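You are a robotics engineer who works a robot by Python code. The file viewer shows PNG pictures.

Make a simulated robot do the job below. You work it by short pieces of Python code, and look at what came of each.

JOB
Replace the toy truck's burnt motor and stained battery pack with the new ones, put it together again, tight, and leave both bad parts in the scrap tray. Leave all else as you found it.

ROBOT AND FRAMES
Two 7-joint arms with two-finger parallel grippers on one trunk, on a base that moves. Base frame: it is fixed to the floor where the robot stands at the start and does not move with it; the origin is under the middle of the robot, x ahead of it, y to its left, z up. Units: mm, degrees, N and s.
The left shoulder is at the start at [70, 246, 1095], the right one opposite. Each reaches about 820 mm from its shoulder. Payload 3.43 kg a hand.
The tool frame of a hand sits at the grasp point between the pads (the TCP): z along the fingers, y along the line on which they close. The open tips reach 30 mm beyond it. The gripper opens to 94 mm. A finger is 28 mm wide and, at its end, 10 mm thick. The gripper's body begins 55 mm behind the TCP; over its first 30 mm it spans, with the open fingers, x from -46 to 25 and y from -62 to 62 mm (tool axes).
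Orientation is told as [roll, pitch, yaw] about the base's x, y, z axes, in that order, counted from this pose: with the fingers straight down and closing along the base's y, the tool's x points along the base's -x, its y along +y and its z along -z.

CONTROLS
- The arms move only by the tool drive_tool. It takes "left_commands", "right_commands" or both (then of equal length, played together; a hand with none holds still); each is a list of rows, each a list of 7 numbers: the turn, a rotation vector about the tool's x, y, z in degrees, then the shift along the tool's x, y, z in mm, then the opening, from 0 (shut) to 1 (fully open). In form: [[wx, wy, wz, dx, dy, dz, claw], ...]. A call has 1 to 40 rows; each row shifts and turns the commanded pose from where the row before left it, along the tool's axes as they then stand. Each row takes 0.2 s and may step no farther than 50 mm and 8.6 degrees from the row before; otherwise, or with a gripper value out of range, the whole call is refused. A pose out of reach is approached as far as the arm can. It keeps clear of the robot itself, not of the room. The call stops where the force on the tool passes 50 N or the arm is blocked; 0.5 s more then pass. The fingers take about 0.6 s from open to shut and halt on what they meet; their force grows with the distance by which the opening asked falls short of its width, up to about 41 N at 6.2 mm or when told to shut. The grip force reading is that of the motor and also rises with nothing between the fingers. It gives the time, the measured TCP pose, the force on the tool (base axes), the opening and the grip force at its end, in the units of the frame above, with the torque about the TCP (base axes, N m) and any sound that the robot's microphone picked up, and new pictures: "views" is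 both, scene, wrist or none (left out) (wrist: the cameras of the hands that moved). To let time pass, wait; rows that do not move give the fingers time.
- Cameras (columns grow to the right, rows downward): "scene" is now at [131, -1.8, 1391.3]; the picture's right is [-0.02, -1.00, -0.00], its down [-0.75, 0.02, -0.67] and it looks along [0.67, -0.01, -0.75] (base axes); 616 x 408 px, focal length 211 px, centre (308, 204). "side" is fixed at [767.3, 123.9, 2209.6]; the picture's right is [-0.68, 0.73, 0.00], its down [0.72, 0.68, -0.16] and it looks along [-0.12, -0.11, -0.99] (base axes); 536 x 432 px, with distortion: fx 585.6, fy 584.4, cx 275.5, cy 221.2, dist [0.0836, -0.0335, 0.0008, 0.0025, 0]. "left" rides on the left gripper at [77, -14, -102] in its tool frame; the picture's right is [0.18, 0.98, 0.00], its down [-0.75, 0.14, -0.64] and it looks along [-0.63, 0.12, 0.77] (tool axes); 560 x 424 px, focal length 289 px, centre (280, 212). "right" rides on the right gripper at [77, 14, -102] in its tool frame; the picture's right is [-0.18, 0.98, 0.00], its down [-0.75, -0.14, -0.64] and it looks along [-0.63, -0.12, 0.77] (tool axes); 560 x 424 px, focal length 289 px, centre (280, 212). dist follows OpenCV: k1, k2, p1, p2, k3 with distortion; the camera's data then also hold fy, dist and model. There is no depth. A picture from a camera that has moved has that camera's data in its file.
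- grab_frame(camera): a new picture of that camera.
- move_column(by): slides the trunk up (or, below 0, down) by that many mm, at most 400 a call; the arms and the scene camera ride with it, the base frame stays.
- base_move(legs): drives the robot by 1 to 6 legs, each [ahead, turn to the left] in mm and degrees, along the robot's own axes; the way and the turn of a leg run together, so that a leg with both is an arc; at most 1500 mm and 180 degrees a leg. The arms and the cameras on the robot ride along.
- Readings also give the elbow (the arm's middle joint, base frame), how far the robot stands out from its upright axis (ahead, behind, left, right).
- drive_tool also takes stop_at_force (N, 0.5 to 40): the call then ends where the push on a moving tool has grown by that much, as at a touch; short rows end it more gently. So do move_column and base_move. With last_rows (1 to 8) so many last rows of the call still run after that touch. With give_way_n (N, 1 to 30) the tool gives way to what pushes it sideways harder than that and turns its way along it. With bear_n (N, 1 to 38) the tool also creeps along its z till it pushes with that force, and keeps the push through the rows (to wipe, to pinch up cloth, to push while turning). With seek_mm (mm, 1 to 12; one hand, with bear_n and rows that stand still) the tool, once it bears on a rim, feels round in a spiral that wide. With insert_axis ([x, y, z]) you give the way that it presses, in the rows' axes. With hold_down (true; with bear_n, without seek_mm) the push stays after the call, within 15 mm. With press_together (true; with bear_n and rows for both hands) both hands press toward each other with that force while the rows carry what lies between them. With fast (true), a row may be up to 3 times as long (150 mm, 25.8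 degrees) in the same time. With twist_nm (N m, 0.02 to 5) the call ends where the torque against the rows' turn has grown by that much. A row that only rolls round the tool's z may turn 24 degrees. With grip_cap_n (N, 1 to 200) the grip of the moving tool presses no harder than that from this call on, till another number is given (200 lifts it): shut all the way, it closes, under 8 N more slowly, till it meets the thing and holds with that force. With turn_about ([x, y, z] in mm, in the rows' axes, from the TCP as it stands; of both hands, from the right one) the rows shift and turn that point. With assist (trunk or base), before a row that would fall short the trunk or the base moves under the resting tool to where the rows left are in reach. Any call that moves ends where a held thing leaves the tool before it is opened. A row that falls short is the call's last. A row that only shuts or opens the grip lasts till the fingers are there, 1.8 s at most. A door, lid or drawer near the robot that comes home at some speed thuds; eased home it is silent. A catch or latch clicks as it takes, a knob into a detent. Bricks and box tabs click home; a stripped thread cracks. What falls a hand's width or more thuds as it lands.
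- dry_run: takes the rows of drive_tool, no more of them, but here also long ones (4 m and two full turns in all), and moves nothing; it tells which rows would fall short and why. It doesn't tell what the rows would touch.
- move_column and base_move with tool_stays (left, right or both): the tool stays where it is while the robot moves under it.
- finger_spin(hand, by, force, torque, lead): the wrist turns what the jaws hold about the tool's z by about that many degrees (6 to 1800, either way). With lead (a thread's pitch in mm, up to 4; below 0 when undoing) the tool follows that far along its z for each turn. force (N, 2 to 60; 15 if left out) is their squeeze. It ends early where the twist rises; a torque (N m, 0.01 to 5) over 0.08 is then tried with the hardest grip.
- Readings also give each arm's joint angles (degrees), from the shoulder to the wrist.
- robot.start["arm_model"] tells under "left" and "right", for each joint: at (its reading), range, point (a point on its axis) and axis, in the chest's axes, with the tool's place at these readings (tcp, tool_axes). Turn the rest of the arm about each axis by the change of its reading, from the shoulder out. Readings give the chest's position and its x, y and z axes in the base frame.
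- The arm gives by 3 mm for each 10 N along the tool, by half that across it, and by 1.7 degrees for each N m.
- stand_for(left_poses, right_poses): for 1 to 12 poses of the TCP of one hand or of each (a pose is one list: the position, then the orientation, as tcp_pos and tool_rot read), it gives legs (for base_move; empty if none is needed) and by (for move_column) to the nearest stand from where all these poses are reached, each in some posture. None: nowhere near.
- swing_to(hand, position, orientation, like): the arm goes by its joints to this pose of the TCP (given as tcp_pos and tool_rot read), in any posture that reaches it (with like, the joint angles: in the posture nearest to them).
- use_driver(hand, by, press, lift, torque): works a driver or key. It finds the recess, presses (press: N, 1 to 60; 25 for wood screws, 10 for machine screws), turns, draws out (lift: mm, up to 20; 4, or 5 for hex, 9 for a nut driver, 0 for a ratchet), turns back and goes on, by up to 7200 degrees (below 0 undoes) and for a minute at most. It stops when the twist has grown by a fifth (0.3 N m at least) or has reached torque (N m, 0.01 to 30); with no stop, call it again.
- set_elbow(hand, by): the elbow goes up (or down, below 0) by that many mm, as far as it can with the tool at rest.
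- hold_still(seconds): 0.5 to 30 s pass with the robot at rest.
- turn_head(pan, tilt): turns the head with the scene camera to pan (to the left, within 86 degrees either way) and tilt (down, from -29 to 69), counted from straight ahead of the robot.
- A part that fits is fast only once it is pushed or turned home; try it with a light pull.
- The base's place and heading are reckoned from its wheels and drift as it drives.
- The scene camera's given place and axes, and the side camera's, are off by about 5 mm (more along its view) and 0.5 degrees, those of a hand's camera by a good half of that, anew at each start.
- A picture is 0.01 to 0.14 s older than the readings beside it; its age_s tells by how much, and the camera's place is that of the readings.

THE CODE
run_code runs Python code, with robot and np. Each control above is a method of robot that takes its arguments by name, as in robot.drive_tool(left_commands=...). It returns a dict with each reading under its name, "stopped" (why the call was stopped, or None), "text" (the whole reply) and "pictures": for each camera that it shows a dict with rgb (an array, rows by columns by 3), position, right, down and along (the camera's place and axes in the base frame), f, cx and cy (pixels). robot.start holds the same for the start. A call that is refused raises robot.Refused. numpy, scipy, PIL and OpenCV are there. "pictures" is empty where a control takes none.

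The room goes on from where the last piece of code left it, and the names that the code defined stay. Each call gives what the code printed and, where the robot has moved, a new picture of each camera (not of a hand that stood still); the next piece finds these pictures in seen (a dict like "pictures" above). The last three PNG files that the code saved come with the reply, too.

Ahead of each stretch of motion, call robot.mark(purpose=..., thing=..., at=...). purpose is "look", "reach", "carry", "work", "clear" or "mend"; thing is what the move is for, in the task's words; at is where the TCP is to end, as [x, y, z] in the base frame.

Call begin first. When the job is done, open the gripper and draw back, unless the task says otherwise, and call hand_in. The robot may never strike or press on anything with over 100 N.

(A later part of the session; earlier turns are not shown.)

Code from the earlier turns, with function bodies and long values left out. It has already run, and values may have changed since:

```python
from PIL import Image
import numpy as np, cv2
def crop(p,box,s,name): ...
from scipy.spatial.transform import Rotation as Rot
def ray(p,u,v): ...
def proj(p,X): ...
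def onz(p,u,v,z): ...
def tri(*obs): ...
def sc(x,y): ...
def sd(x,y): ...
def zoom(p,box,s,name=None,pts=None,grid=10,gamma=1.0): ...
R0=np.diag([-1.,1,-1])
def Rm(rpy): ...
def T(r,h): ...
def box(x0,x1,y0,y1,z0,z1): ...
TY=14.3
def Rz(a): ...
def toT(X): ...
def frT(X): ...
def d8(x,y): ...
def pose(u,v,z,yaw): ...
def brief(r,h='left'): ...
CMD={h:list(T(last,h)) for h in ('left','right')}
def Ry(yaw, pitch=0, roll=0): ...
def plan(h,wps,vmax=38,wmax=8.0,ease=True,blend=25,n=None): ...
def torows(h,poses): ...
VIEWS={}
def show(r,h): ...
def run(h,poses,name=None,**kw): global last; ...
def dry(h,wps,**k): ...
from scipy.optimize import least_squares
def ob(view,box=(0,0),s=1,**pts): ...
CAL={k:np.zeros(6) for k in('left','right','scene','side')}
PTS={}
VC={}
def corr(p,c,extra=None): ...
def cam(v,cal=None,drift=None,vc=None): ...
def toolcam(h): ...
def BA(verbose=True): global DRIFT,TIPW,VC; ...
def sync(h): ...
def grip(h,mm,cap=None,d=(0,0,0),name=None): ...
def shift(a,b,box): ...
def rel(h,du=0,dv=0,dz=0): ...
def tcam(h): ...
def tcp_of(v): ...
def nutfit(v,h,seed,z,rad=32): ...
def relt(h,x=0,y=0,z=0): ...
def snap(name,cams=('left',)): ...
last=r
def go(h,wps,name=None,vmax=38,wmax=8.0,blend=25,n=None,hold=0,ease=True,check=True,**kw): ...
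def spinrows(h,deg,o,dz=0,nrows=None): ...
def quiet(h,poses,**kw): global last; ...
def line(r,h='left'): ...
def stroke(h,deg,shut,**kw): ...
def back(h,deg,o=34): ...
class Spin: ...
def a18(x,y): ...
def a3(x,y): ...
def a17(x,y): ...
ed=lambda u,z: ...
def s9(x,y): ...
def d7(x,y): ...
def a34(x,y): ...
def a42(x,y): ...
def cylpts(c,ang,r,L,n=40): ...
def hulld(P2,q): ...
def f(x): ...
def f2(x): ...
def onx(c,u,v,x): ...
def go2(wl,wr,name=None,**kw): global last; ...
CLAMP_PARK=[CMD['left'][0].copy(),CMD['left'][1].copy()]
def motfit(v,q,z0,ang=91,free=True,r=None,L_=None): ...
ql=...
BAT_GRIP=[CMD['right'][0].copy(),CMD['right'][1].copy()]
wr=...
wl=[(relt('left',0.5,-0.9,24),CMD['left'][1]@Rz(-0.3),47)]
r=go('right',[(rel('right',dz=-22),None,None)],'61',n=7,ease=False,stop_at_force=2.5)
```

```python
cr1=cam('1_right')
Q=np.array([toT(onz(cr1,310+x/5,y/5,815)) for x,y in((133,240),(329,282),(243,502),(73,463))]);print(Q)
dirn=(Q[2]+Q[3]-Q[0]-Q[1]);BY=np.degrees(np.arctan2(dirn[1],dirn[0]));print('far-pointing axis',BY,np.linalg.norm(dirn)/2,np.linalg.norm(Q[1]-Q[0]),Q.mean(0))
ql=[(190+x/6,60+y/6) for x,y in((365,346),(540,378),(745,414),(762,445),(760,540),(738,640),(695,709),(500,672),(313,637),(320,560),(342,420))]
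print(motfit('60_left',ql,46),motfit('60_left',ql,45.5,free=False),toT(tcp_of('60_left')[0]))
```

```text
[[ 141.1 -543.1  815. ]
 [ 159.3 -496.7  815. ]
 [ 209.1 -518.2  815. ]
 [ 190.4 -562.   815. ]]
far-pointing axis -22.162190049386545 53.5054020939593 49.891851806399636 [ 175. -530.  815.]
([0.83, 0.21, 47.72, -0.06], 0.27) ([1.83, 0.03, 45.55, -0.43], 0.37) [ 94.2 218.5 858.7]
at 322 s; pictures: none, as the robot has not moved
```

```python
robot.mark(purpose='clear',thing='stained battery pack',at=list(rel('right',dz=60)))
r=grip('right',62)
robot.mark(purpose='reach',thing='new battery pack',at=list(frT([175,-530,840])))
wr=[(rel('right',dz=60),None,None),(frT([175,-530,915]),Ry(-22),None),(frT([175,-530,880]),None,None)]
wl=[(relt('left',1.3,0.1,9.5),CMD['left'][1]@Rz(-0.2),47)]
r=go2(wl,wr,'62',blend=22)
robot.mark(purpose='reach',thing='new motor',at=list(CMD['left'][0]))
r=grip('left',0,cap=25,name='63')
zoom(VIEWS['62_right'],(170,40,390,260),5,'a.png',gamma=0.8)
zoom(VIEWS['63_left'],(190,60,370,240),6,'b.png',gamma=0.8)
```

```text
t=322.1 right T=[  55.8 -349.4  841.8] rot=[0.  0.  0.3] cmdT=[  55.5 -349.3  842. ] F=[ 0.2  1.  -0.1] M=[-0.01, 0.01, 0.0] w=62.2 gf=0.0 stop=None
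    q [133.6, 24.1, -2.7, 129.5, -81.8, -16.5, 69.7] {'left_mean force': [-0.25, 0.13, 0.24], 'right_mean force': [-0.15, 0.03, 0.3], "right joints allow a turn about the tool's z of": [250.0, -240.0]}
t=324.6 left T=[ 92.8 220.5 852. ] rot=[  0.   -0.2 -40.8] cmdT=[ 93.7 220.1 851.5] F=[ 0.4 -0.6  0.9] M=[0.03, 0.0, 0.02] w=48.0 gf=0.0 stop=None
    q [99.9, 68.7, 50.5, 124.8, -84.6, -74.3, 38.8] {"left joints allow a turn about the tool's z of": [210.0, -130.0], "right joints allow a turn about the tool's z of": [200.0, -230.0]}
t=324.6 right T=[ 176.6 -530.7  879.8] rot=[  0.1   0.2 -22.3] cmdT=[ 175. -530.  880.] F=[ 0.8  0.3 -0.2] M=[-0.0, -0.02, 0.01] w=62.2 gf=0.1 stop=None
    q [134.6, 50.2, -0.3, 92.7, -39.0, -49.7, 37.6] {"left joints allow a turn about the tool's z of": [210.0, -130.0], "right joints allow a turn about the tool's z of": [200.0, -230.0]}
t=326.0 left T=[ 92.8 220.5 852. ] rot=[  0.   -0.1 -40.8] cmdT=[ 93.7 220.1 851.5] F=[-0.4 -0.5 -0.1] M=[0.03, 0.02, 0.0] w=37.6 gf=22.6 stop=None
    q [99.9, 68.7, 50.5, 124.7, -84.5, -74.3, 38.7] {'left_mean force': [0.24, -0.11, 0.32], 'right_mean force': [0.0, 0.02, 0.1], "left joints allow a turn about the tool's z of": [210.0, -130.0]}
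at 326 s; pictures: scene, right, left, side, a.png, b.png
```

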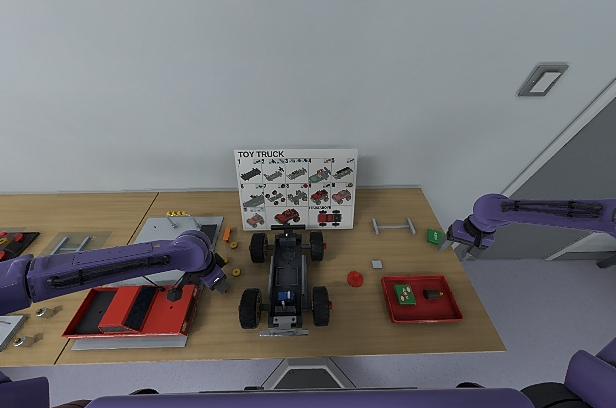

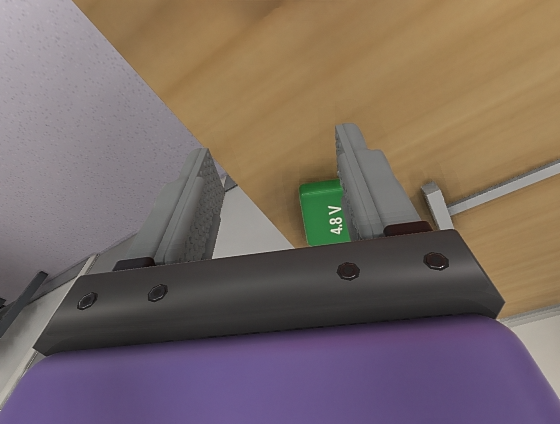

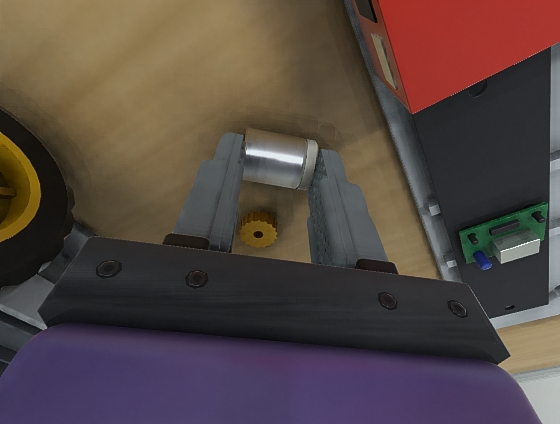

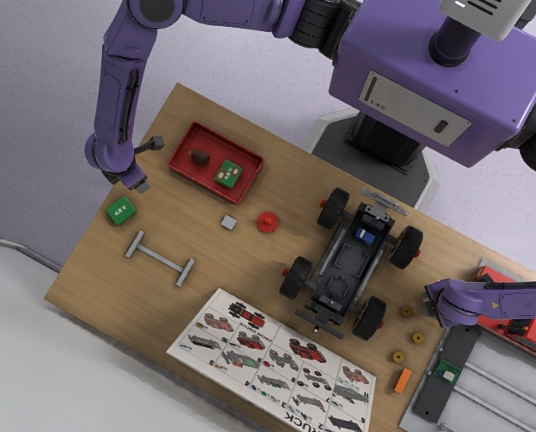

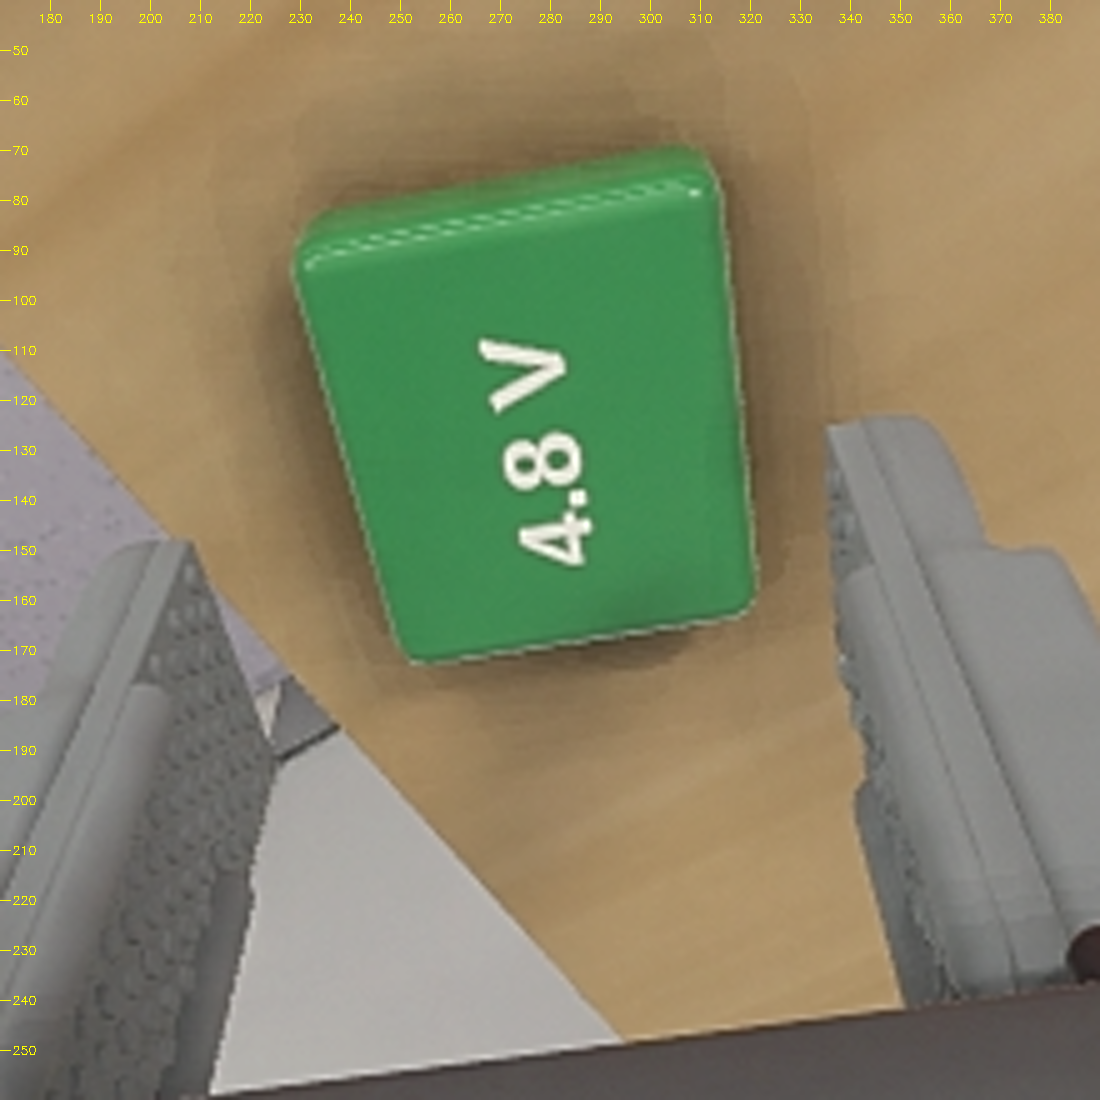

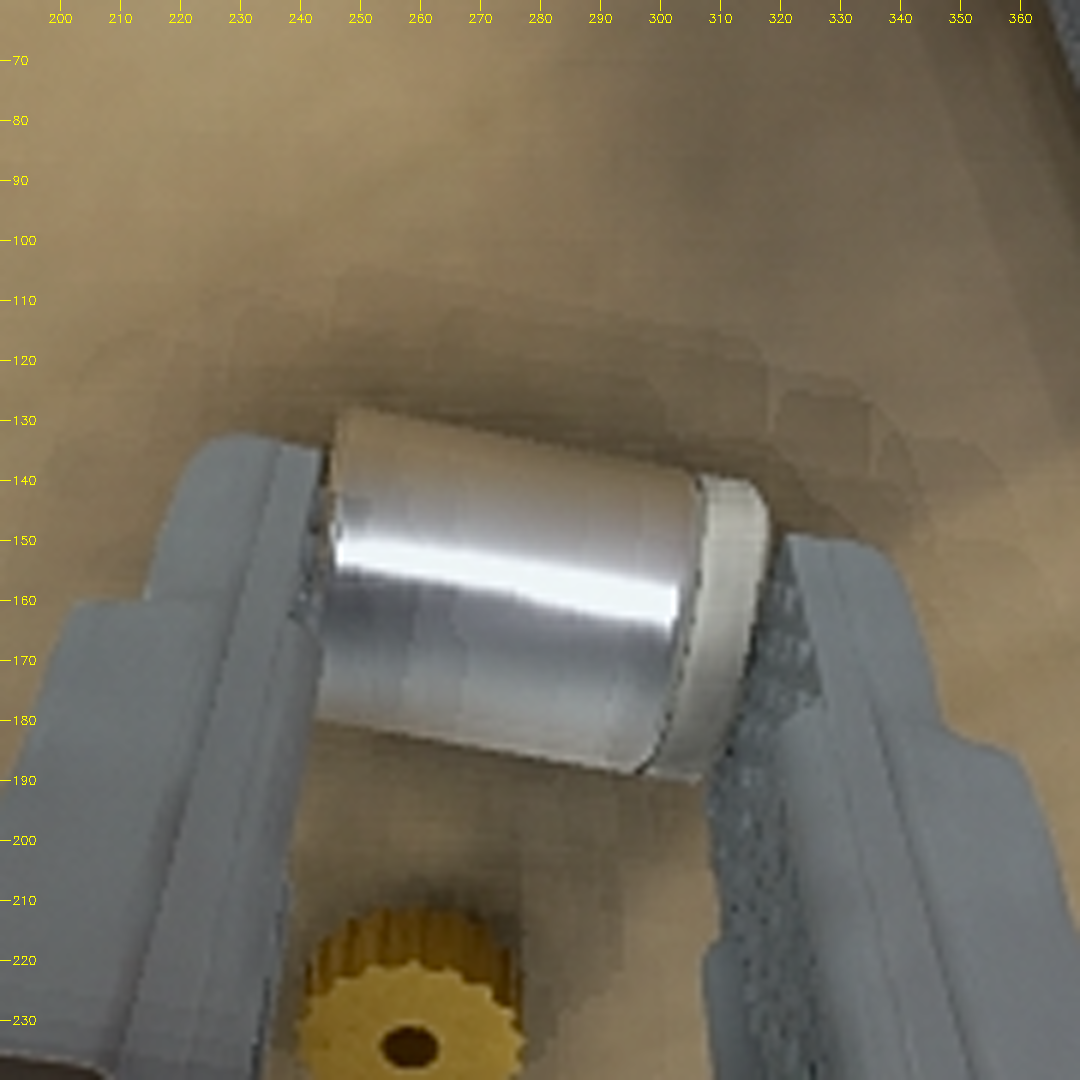

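```python
print(last['text'][-250:])
snap('64',('right','side','scene','left'))
print('battery still?',shift(seen['right'],VIEWS['64_right'],(295,175,350,245)))
c=cam('64_side');c0=cam('0_side')
print('was',toT(onz(c0,140,181,815)),'now',toT(onz(c,121.5,210.3,815)))
zoom(VIEWS['64_right'],(260,150,460,270),6,'a.png',gamma=0.8)
zoom(VIEWS['64_side'],(80,100,300,300),5,'b.png',gamma=0.8)
d=np.abs(VIEWS['64_side']['rgb'].astype(int)-VIEWS['48_side']['rgb']).sum(2)
Image.fromarray(cv2.resize(np.clip(d*2,0,255).astype(np.uint8),None,fx=2,fy=2)).save('c.png')
```

```text
[-775.0, 65.0]
robot x, y, heading: [197.6, 23.8, 13.9]
stands out: [514.0, 272.0, 583.0, 550.0]
chest position: [198.1, 23.7, 1195.5]
chest axes: [[0.9703, 0.2418, -0.0001], [-0.2418, 0.9703, 0.0001], [0.0001, 0.0, 1.0]]
head pan, tilt: [-1.2, 48.3]
battery still? [-0.01, -0.01, 1.0]
was [ 176.6 -527.9  815. ] now [ 260.  -528.7  815. ]
at 326 s; pictures: a.png, b.png, c.png
```

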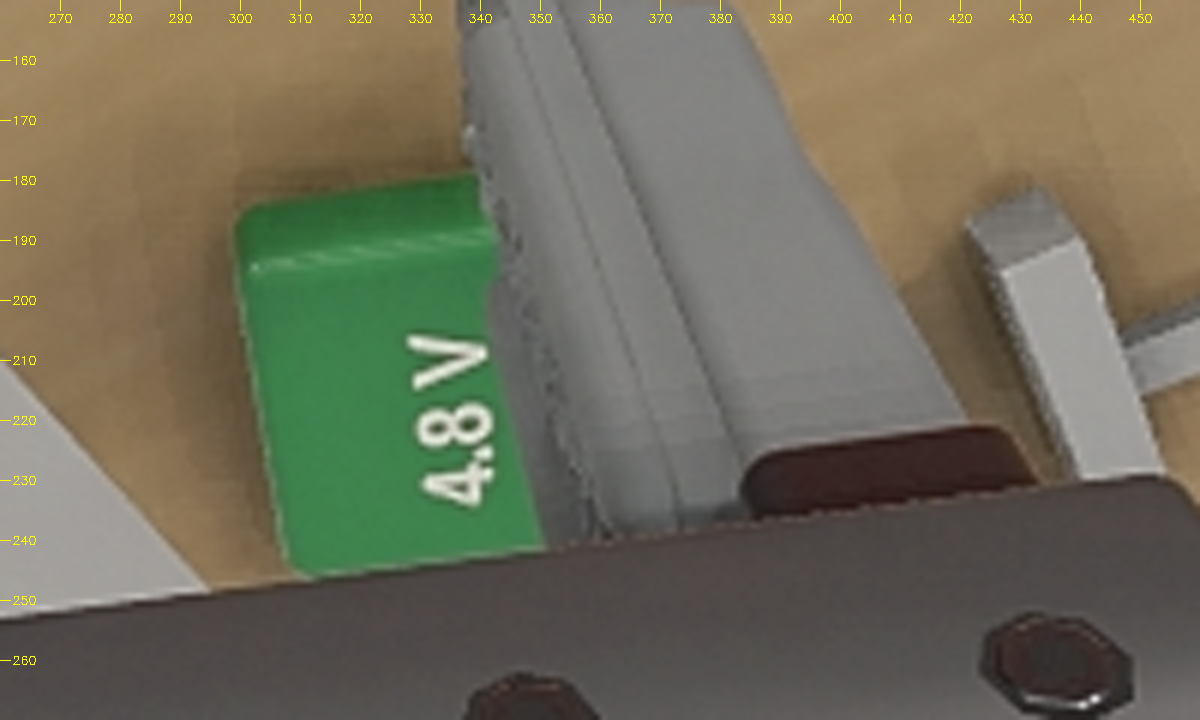

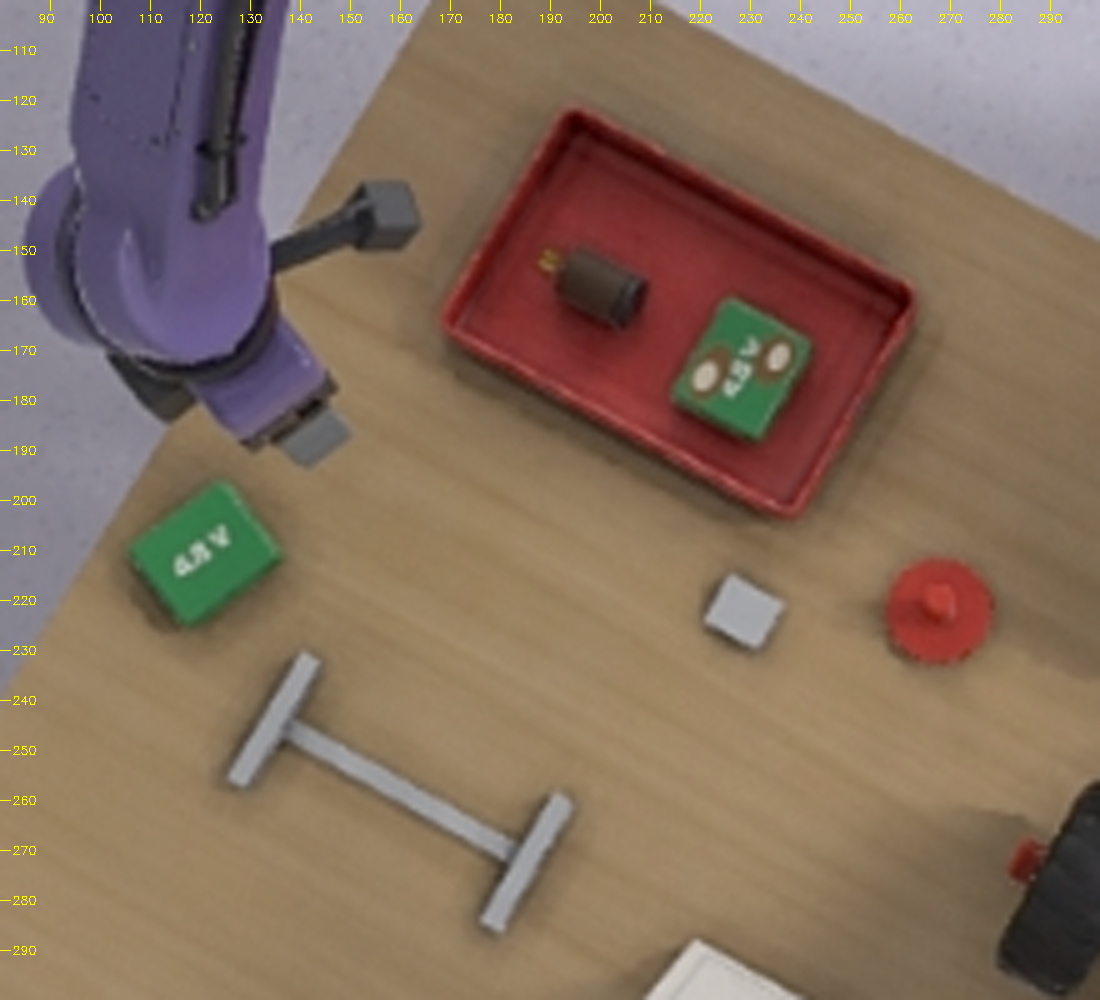

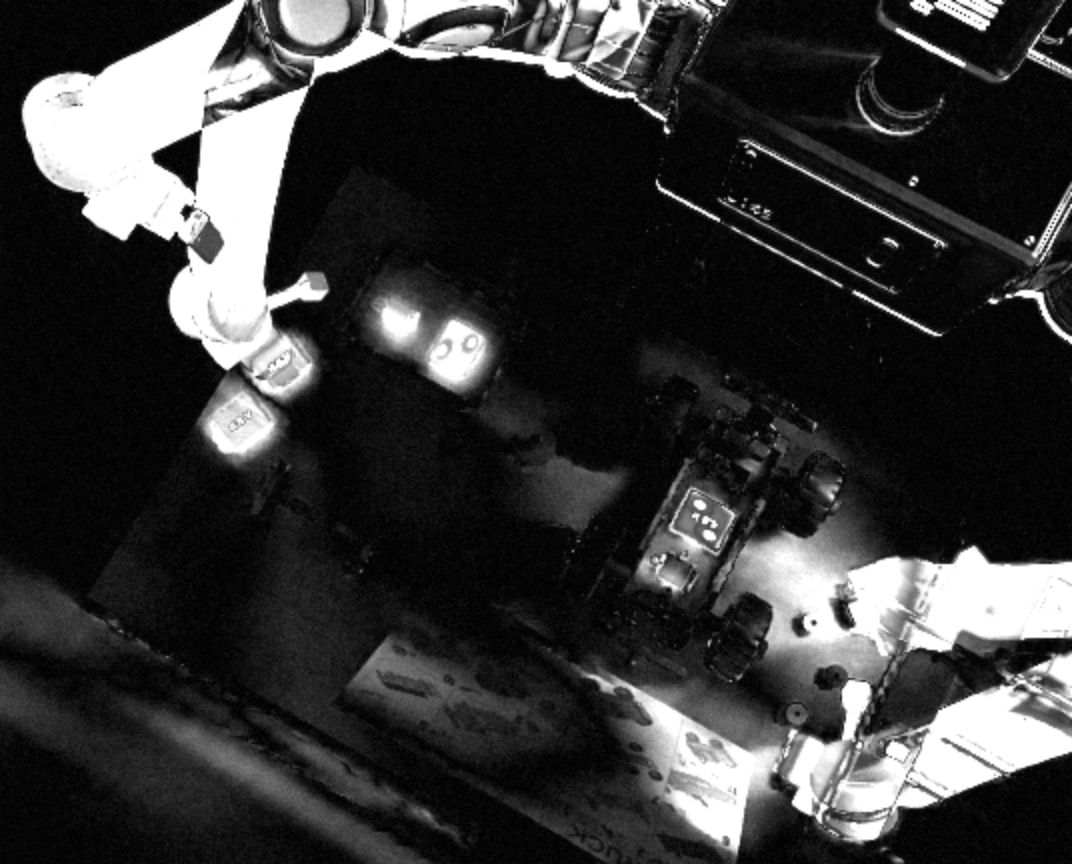

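```python
qm=[(190+x/6,60+y/6) for x,y in((345,405),(540,445),(745,481),(768,510),(762,580),(740,700),(700,780),(500,750),(325,719),(333,470))]
print(motfit('63_left',qm,37.5),motfit('63_left',qm,37.5,free=False))
robot.mark(purpose='carry',thing='new motor',at=list(frT([168.6,9.2,903])))
wl=[(rel('left',dz=110),None,None),(frT([150,60,975]),Ry(-5),None),(frT([168.6,9.2,960]),Ry(0.6),None),(frT([168.6,9.2,925]),None,None)]
wr=[(rel('right',du=83.5,dv=-0.8,dz=-10),None,None)]
r=go2(wl,wr,'65',blend=20,vmax=32)
zoom(VIEWS['65_right'],(170,40,390,260),5,'a.png',gamma=0.8)
zoom(VIEWS['65_left'],(190,40,370,240),6,'b.png',gamma=0.5)
```

```text
([-1.71, 0.1, 39.34, 0.57], 0.22) ([-0.76, -0.28, 37.53, 0.92], 0.33)
t=329.3 left T=[167.4   8.5 926.7] rot=[-0.4  0.   0.2] cmdT=[168.6   9.2 925. ] F=[-0.5  0.6 -0.7] M=[0.0, 0.0, 0.01] w=37.3 gf=22.5 stop=None
    q [106.2, 24.7, 60.0, 104.0, -58.8, -75.8, 95.1] {"left joints allow a turn about the tool's z of": [280.0, -130.0], "right joints allow a turn about the tool's z of": [170.0, -220.0]}
t=329.3 right T=[ 257.9 -532.3  867.9] rot=[  0.1   0.1 -22.3] cmdT=[ 258.5 -530.8  870. ] F=[-0.1  0.8  0.5] M=[-0.03, -0.0, 0.02] w=62.2 gf=0.0 stop=None
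    q [114.9, 43.7, 15.6, 69.6, -27.2, -58.7, 33.2] {"left joints allow a turn about the tool's z of": [280.0, -130.0], "right joints allow a turn about the tool's z of": [170.0, -220.0]}
at 329 s; pictures: scene, right, left, side, a.png, b.png
```

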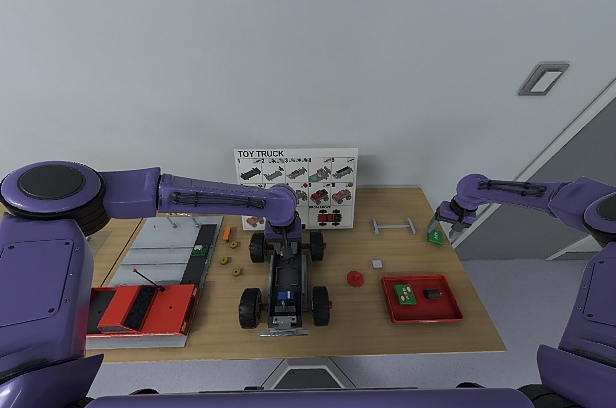

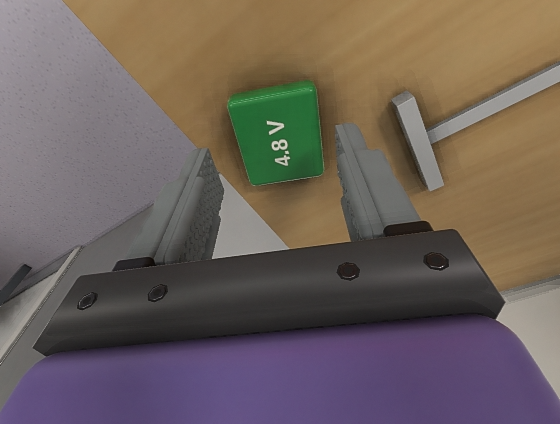

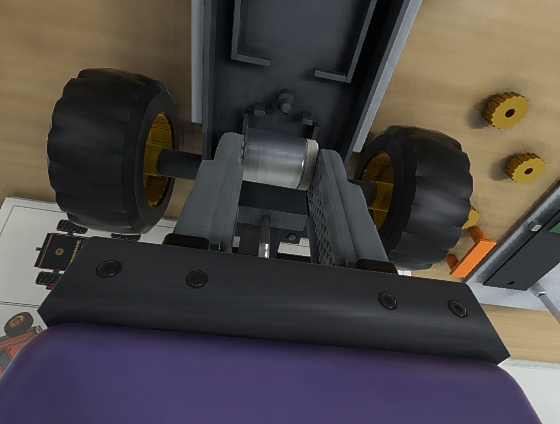

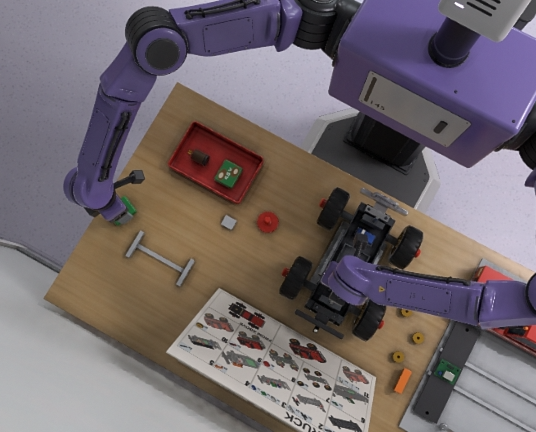

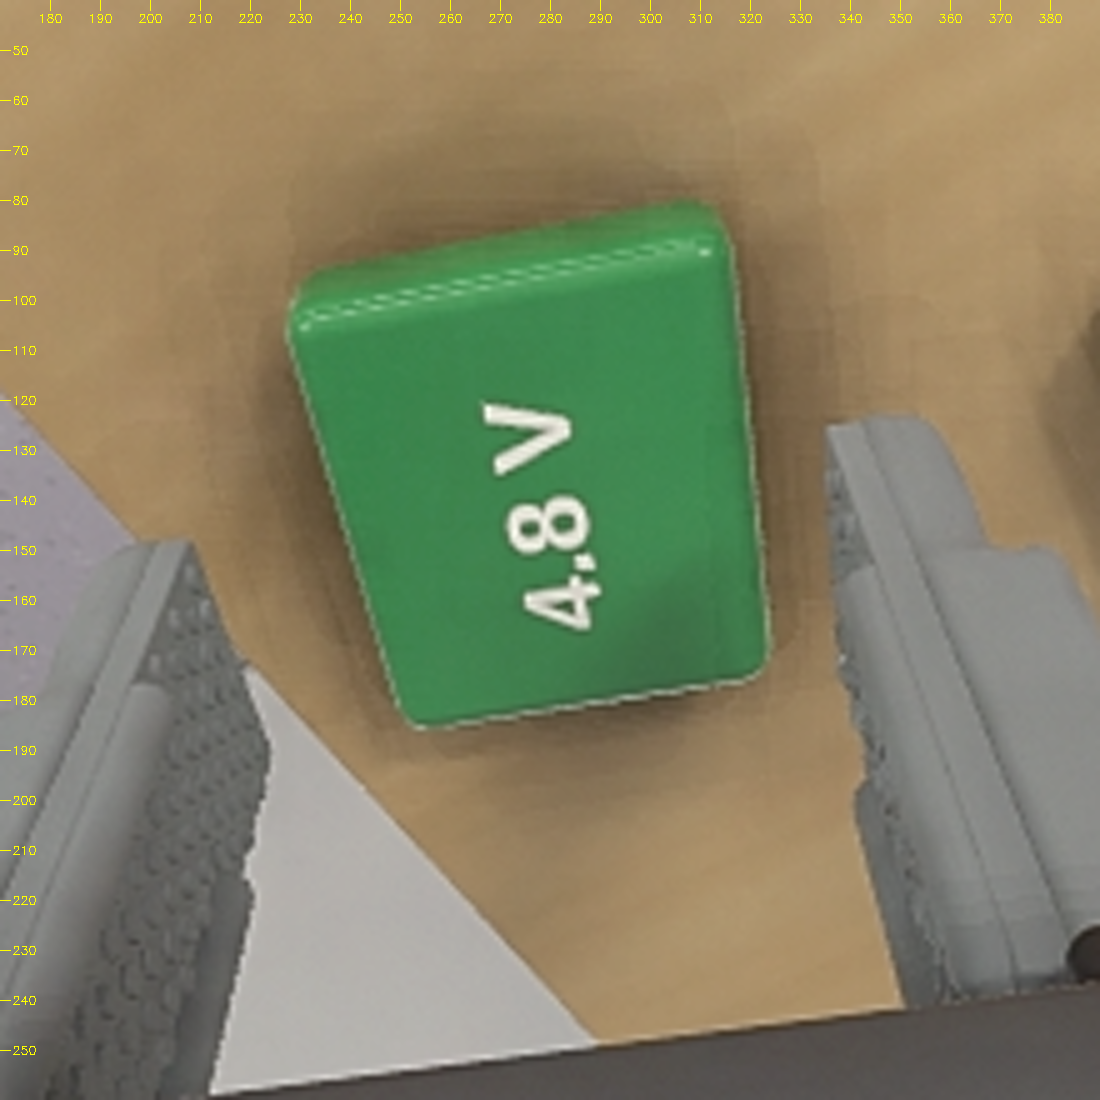

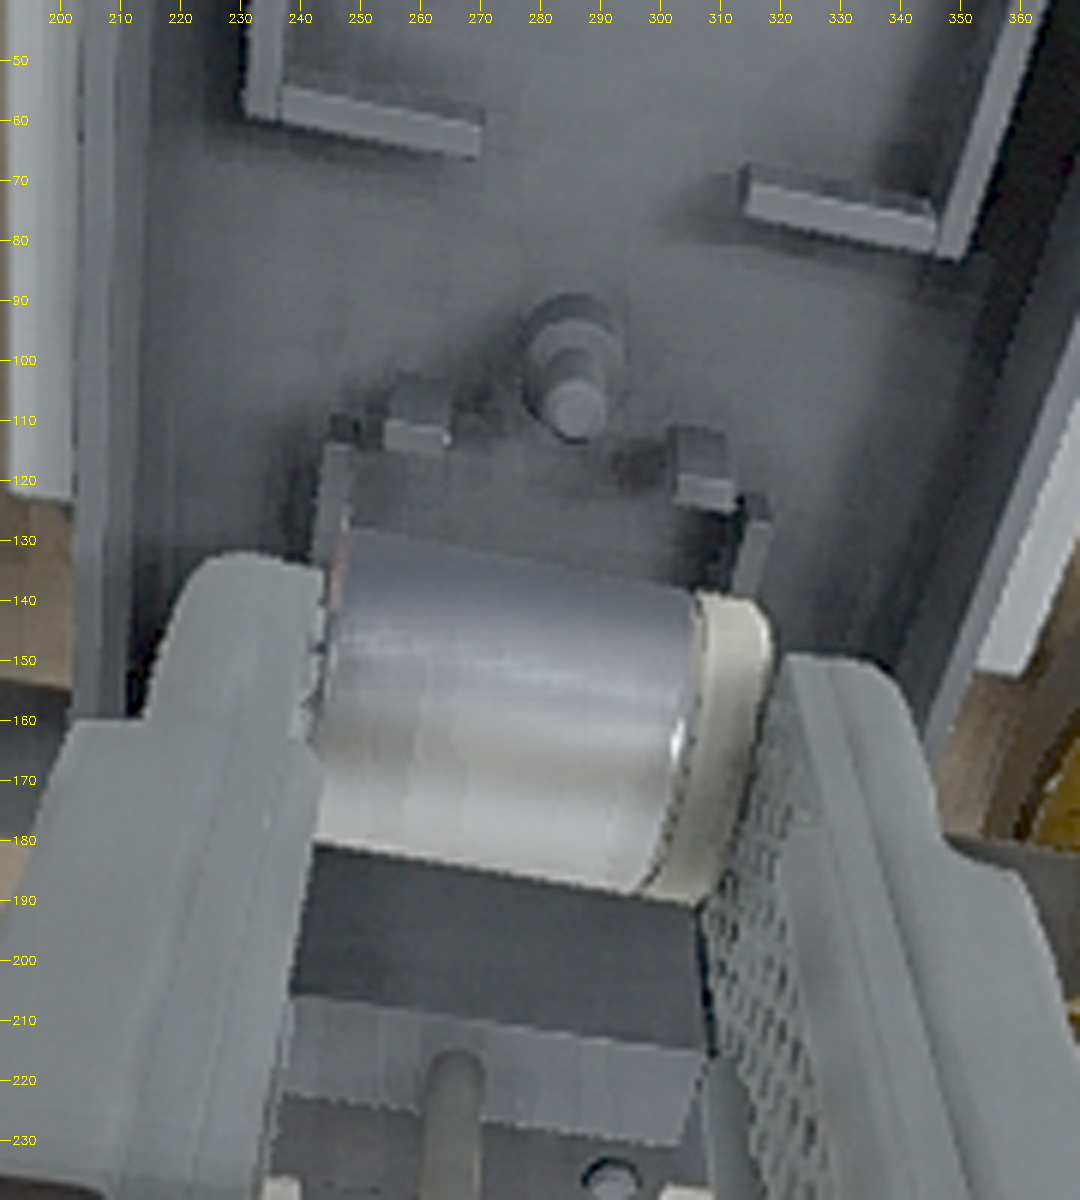

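```python
def resect(v,obs,prior=(1.0,0.25)):
    """tool pose (truck axes) of a hand view from known points"""
    def f(x): return np.r_[(proj(corr(VIEWS[v],CAL[v.split('_')[-1]],x),[PTS[n] for n in obs])-np.array(list(obs.values()))).ravel()/0.4,x[:3]/prior[0],x[3:]/prior[1]]
    s=least_squares(f,np.zeros(6));VC[v]=s.x;p,R_=tcp_of(v)
    print('resect',v,toT(p),np.round(Rot.from_matrix(Rz(TY).T@R_@R0).as_euler('xyz',degrees=True),2).tolist(),'res',np.round(s.fun[:-6]*0.4,1))
    return p,R_
z6=lambda x,y:(190+x/6,40+y/6)
p,R_=resect('65_left',dict(post=z6(577,410),crL=z6(964,260),crR=z6(244,115),stepL=z6(1025,677),blkL=z6(709,1052),bhL=z6(611,1182)))
t=tcam('left');zt=p[2]
print('post',onz(t,*z6(577,410),zt-869.7),'tabs',onz(t,*z6(417,450),zt-866),onz(t,*z6(702,508),zt-866),'ends',onz(t,*z6(349,480),zt-858),onz(t,*z6(738,560),zt-858))
print('cradle wall',onz(t,*z6(244,115),zt-861),onz(t,*z6(964,260),zt-861))
qm=[z6(x,y) for x,y in((349,528),(540,565),(745,598),(771,630),(765,700),(742,820),(700,903),(500,871),(320,843),(335,590))]
MR,ML=13.8,37.5
print('motor',motfit('65_left',qm,38),motfit('65_left',qm,38,free=False))
def boxfit(v,q,z0,free=True,dims=(57,50,16),rr=2.5):
    t=tcam(v.split('_')[-1]);S_=np.array([[np.cos(a)*np.cos(b),np.sin(a)*np.cos(b),np.sin(b)] for a in np.linspace(0,2*np.pi,16,endpoint=False) for b in np.linspace(-1.4,1.4,7)])*rr
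    C=box(-1,1,-1,1,-1,1)*(np.array(dims)/2-rr);M=(C[:,None]+S_[None]).reshape(-1,3)+[0,0,dims[2]/2]
    s=least_squares(lambda x:np.r_[hulld(proj(t,M@Rz(x[3]).T+x[:3]),q),(x[2]-z0)*(0.01 if free else 5)],[0,0,z0,0]);return np.round(s.x,2).tolist(),round(float(np.std(s.fun)),2)
z5=lambda x,y:(170+x/5,40+y/5)
qo=[z5(x,y) for x,y in((260,346),(460,306),(670,266),(741,320),(752,400),(792,760),(740,818),(570,842),(400,870),(345,812),(280,630),(218,460))]
qn=[z5(x,y) for x,y in((330,271),(500,236),(680,201),(735,270),(750,450),(769,640),(730,684),(580,706),(440,730),(392,690),(342,520),(293,360))]
print('old battery in hand',boxfit('59_right',qo,24),'new',boxfit('65_right',qn,53),toT(tcp_of('65_right')[0]))
```

```text
resect 65_left [167.4   8.9 924.4] [-0.2, 0.16, 0.09] res [ 0.3  0.1  0.  -0.1  0.1 -0.1 -0.3 -0.2 -0.6  0.2  0.4  0.1]
post [21.5  0.4 54.7] tabs [ 13.7 -13.1  58.4] [13.3 14.4 58.4] ends [  6.3 -19.3  66.4] [ 5.4 20.8 66.4]
cradle wall [ 37.8 -31.8  63.4] [38.2 32.7 63.4]
motor ([-1.65, 0.3, 39.03, 0.04], 0.34) ([-1.11, 0.11, 38.02, 0.13], 0.38)
old battery in hand ([-0.17, -0.26, 25.98, -0.48], 0.3) new ([-4.04, 1.11, 58.75, 0.18], 0.27) [ 256.9 -532.2  869.4]
at 329 s; pictures: none, as the robot has not moved
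```

```python
f1=boxfit('65_right',qn,55.3,free=False);print(f1)
x,y,_,a=f1[0]
wr=[(relt('right',x+0.17,y+0.1,29.0),CMD['right'][1]@Rz(a),57)]
wl=[(relt('left',-0.1,0.4,11),CMD['left'][1]@Rz(-0.4),None)]
r=go2(wl,wr,'66',vmax=12)
r=go('left',[(relt('left',0,0,15),None,None)],'67',n=10,ease=False,stop_at_force=3)
zoom(VIEWS['67_left'],(190,60,370,240),6,'b.png',gamma=0.5)
snap('67',('right',))
a=zoom(VIEWS['67_right'],(190,70,360,230),4,gamma=0.7);b=zoom(VIEWS['59_right'],(190,70,360,230),4,gamma=0.7)
Image.fromarray(np.hstack([a,b])).save('a.png')
```

```text
([-2.67, 1.38, 55.42, 0.21], 0.48)
t=330.8 left T=[167.2   9.8 914.7] rot=[-0.3  0.   0.9] cmdT=[168.7   9.6 914. ] F=[-0.8  0.3 -1.3] M=[-0.03, -0.01, -0.03] w=37.3 gf=22.9 stop=None
    q [105.2, 24.3, 59.1, 103.4, -60.2, -74.4, 95.2] {"left joints allow a turn about the tool's z of": [280.0, -130.0], "right joints allow a turn about the tool's z of": [170.0, -220.0]}
t=330.8 right T=[ 261.6 -532.4  840.9] rot=[  0.1   0.2 -22.3] cmdT=[ 261.4 -530.4  841. ] F=[ 0.1  0.2 -1.1] M=[-0.01, -0.02, 0.0] w=57.1 gf=0.0 stop=None
    q [108.6, 42.3, 17.7, 65.2, -25.7, -56.8, 30.9] {"left joints allow a turn about the tool's z of": [280.0, -130.0], "right joints allow a turn about the tool's z of": [170.0, -220.0]}
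t=333.2 left T=[167.8  10.  903.6] rot=[-0.3  0.   0.9] cmdT=[167.8  10.  903.6] F=[-0.3 -0.8  0.7] M=[0.02, 0.0, -0.03] w=37.3 gf=22.5 stop=stopped in row 9 (left hand): the force on the tool changed by as much as was asked; the commanded pose now lies on the row's line, as far along as the tool got
    q [104.5, 23.6, 58.3, 102.9, -61.2, -73.2, 95.0] {"left joints allow a turn about the tool's z of": [280.0, -130.0], 'stopped in row 9 (left hand)': "the force on the tool changed by as much as was asked; the commanded pose now lies on the row's line, as far along as the tool got"}
at 333 s; pictures: scene, right, left, side, b.png, a.png
```

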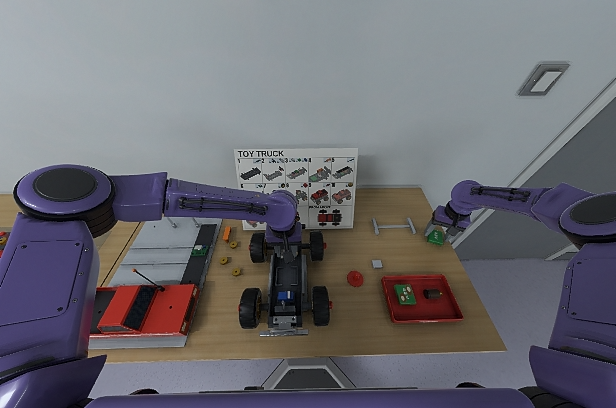

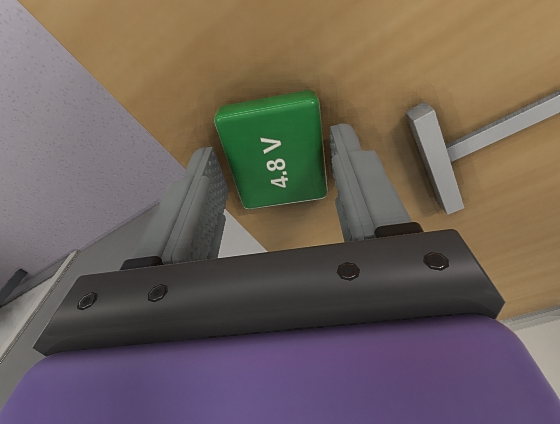

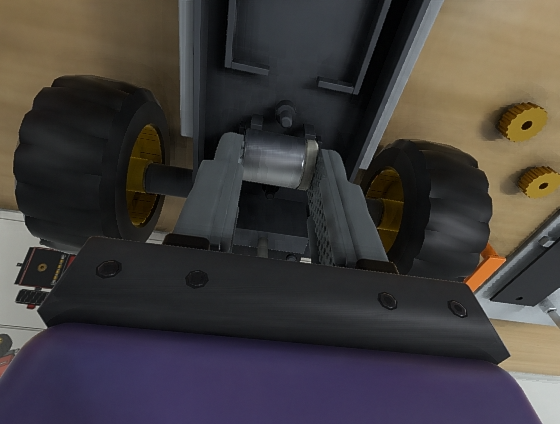

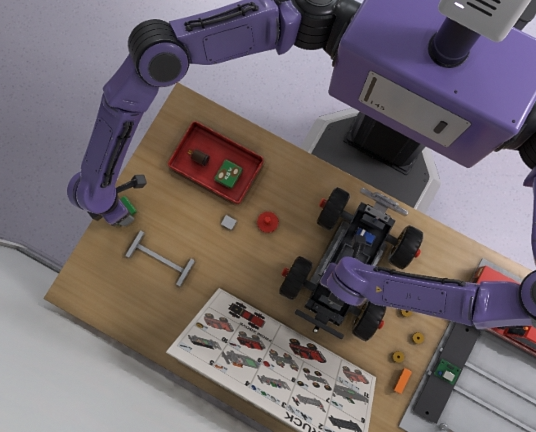

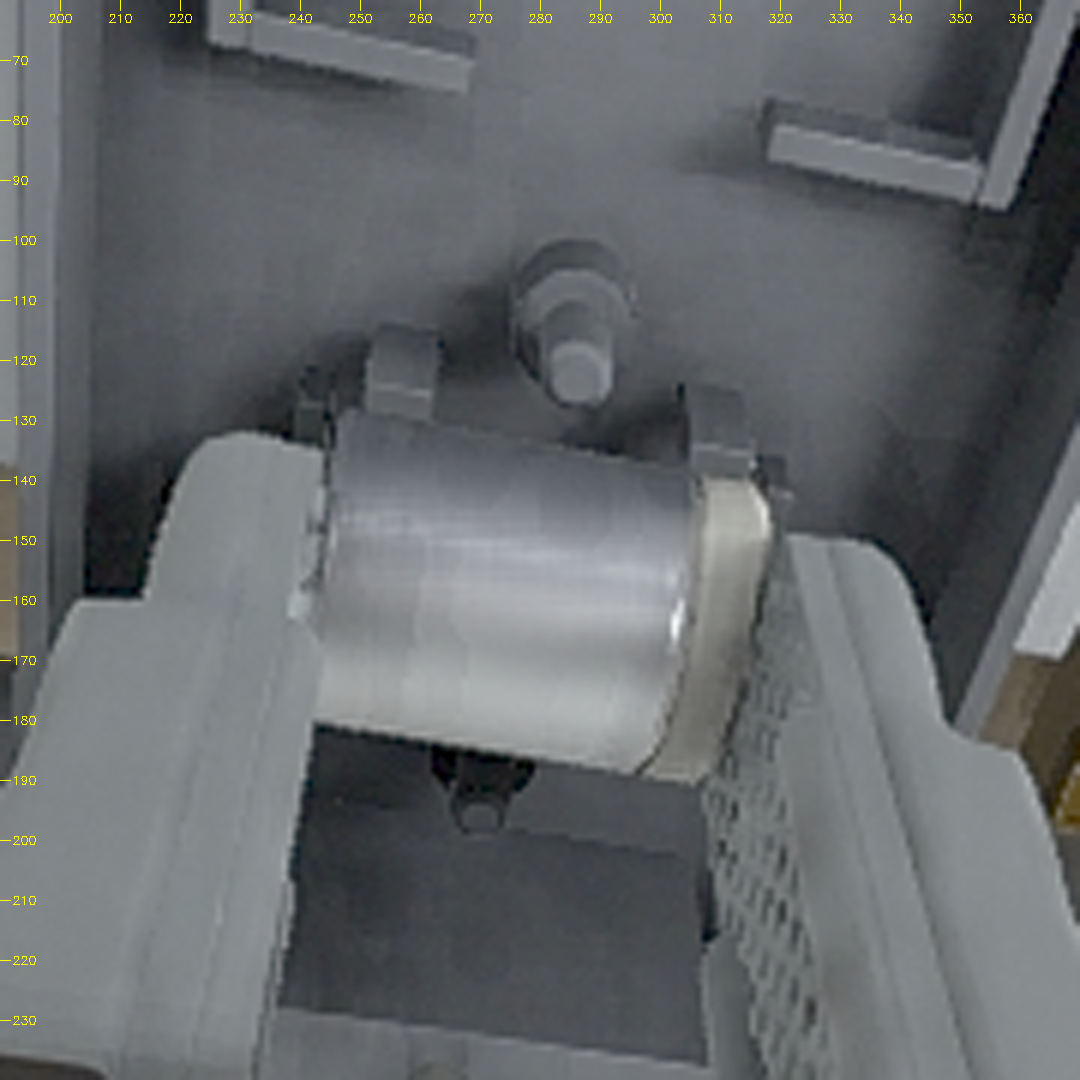

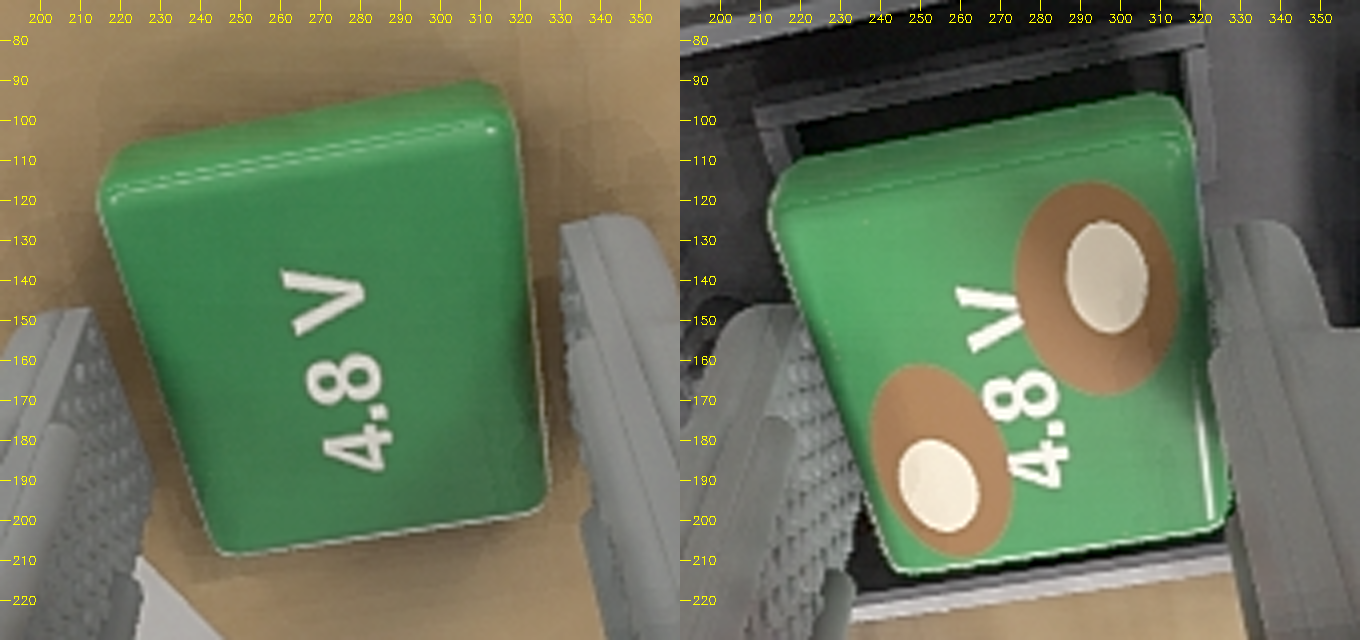

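```python
z6b=lambda x,y:(190+x/6,60+y/6)
p,R_=resect('67_left',dict(post=z6b(579,372),crL=z6b(1008,210),crR=z6b(208,42),stepL=z6b(1062,660)))
print('motor centre',toT(p+R_@np.array([-1.3,0.2,38.3])))
z4=lambda x,y:(190+x/4,70+y/4)
qn=[z4(x,y) for x,y in((135,143),(300,112),(470,82),(519,140),(535,310),(549,480),(515,514),(370,536),(240,555),(207,525),(155,380),(102,225))]
qo2=[z4(x-680,y) for x,y in((812,158),(980,124),(1140,93),(1194,140),(1208,250),(1232,490),(1195,531),(1050,554),(925,574),(885,540),(830,390),(773,240))]
print(boxfit('67_right',qn,26),boxfit('59_right',qo2,26),toT(tcp_of('67_right')[0]))
```

```text
resect 67_left [167.9   9.8 904.3] [-0.4, 0.27, 0.81] res [-0.1  0.1  0.1  0.1  0.1 -0.1 -0.1 -0.3]
motor centre [169.    9.8 866. ]
([-0.38, 0.05, 30.55, 0.27], 0.23) ([-0.69, -0.17, 27.01, -0.63], 0.35) [ 260.8 -532.   842.1]
at 333 s; pictures: none, as the robot has not moved
```

```python
robot.mark(purpose='reach',thing='new battery pack',at=list(relt('right',0,0,3)))
r=go('right',[(relt('right',0.2,0.1,3.0),CMD['right'][1]@Rz(0.4),None)],n=1)
r=grip('right',0,cap=30,name='68')
robot.mark(purpose='clear',thing='new motor',at=list(rel('left',dz=60)))
r=grip('left',47,name='69')
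robot.mark(purpose='carry',thing='new battery pack',at=list(BAT_GRIP[0]))
wl=[(rel('left',dz=62),None,None),(frT([240,200,965]),CLAMP_PARK[1],32),(CLAMP_PARK[0]+[0,0,60],None,28),(CLAMP_PARK[0]+[0,0,20],None,None)]
wr=[(rel('right',dz=70),None,None),(frT([150,-250,975]),Ry(45),None),(BAT_GRIP[0]+[0,0,85],BAT_GRIP[1],None),(BAT_GRIP[0]+[0,0,16],None,None)]
r=go2(wl,wr,'70',blend=20,vmax=36)
a=zoom(VIEWS['70_right'],(190,60,360,230),4,gamma=0.6);b=zoom(VIEWS['59_right'],(190,60,360,230),4,gamma=0.6)
Image.fromarray(np.hstack([a,b])).save('a.png')
zoom(VIEWS['70_left'],(190,40,370,240),6,'b.png',gamma=0.7)
```

```text
t=333.8 right T=[ 260.3 -533.5  839. ] rot=[  0.1   0.2 -22.7] cmdT=[ 261.2 -530.2  838. ] F=[0.4 0.6 0.6] M=[0.0, -0.03, -0.03] w=57.1 gf=0.1 stop=None
    q [108.0, 42.1, 17.7, 64.9, -25.5, -56.6, 31.1] {"right joints allow a turn about the tool's z of": [170.0, -220.0]}
t=334.7 right T=[ 260.4 -533.4  838.8] rot=[  0.1   0.2 -22.7] cmdT=[ 261.2 -530.2  838. ] F=[-0.7  0.7  0.4] M=[-0.01, 0.0, 0.01] w=49.2 gf=24.0 stop=None
    q [107.9, 42.1, 17.8, 64.7, -25.4, -56.6, 31.1] {'left_mean force': [-0.2, 0.0, 0.62], 'right_mean force': [-0.04, 0.38, 0.19], "right joints allow a turn about the tool's z of": [170.0, -220.0]}
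t=335.3 left T=[167.9   9.9 903.5] rot=[-0.3 -0.   0.8] cmdT=[167.8  10.  903.6] F=[ 0.  -0.7  0.4] M=[0.01, 0.02, 0.0] w=47.6 gf=0.0 stop=None
    q [104.4, 23.6, 58.3, 102.9, -61.2, -73.1, 95.0] {'left_mean force': [-0.07, 0.02, 0.21], 'right_mean force': [-0.13, -0.41, 0.26], "left joints allow a turn about the tool's z of": [280.0, -130.0]}
t=340.4 left T=[281.7 238.4 872.3] rot=[-0.1 -0.1  1.1] cmdT=[281.6 239.1 870.8] F=[ 0.1 -0.  -0.7] M=[-0.03, -0.03, 0.04] w=28.2 gf=0.0 stop=None
    q [97.4, 44.1, 57.5, 80.9, -58.5, -75.3, 55.3] {"left joints allow a turn about the tool's z of": [230.0, -180.0], "right joints allow a turn about the tool's z of": [80.0, -200.0]}
t=340.4 right T=[100.8   6.4 909.8] rot=[ 0.1 -0.2 90.3] cmdT=[101.1   8.5 907.4] F=[ 0.   0.4 -1.3] M=[-0.03, 0.02, 0.0] w=49.2 gf=24.5 stop=None
    q [117.7, -4.4, 51.1, 100.2, -46.6, -57.0, 8.4] {"left joints allow a turn about the tool's z of": [230.0, -180.0], "right joints allow a turn about the tool's z of": [80.0, -200.0]}
at 340 s; pictures: scene, right, left, side, a.png, b.png
```

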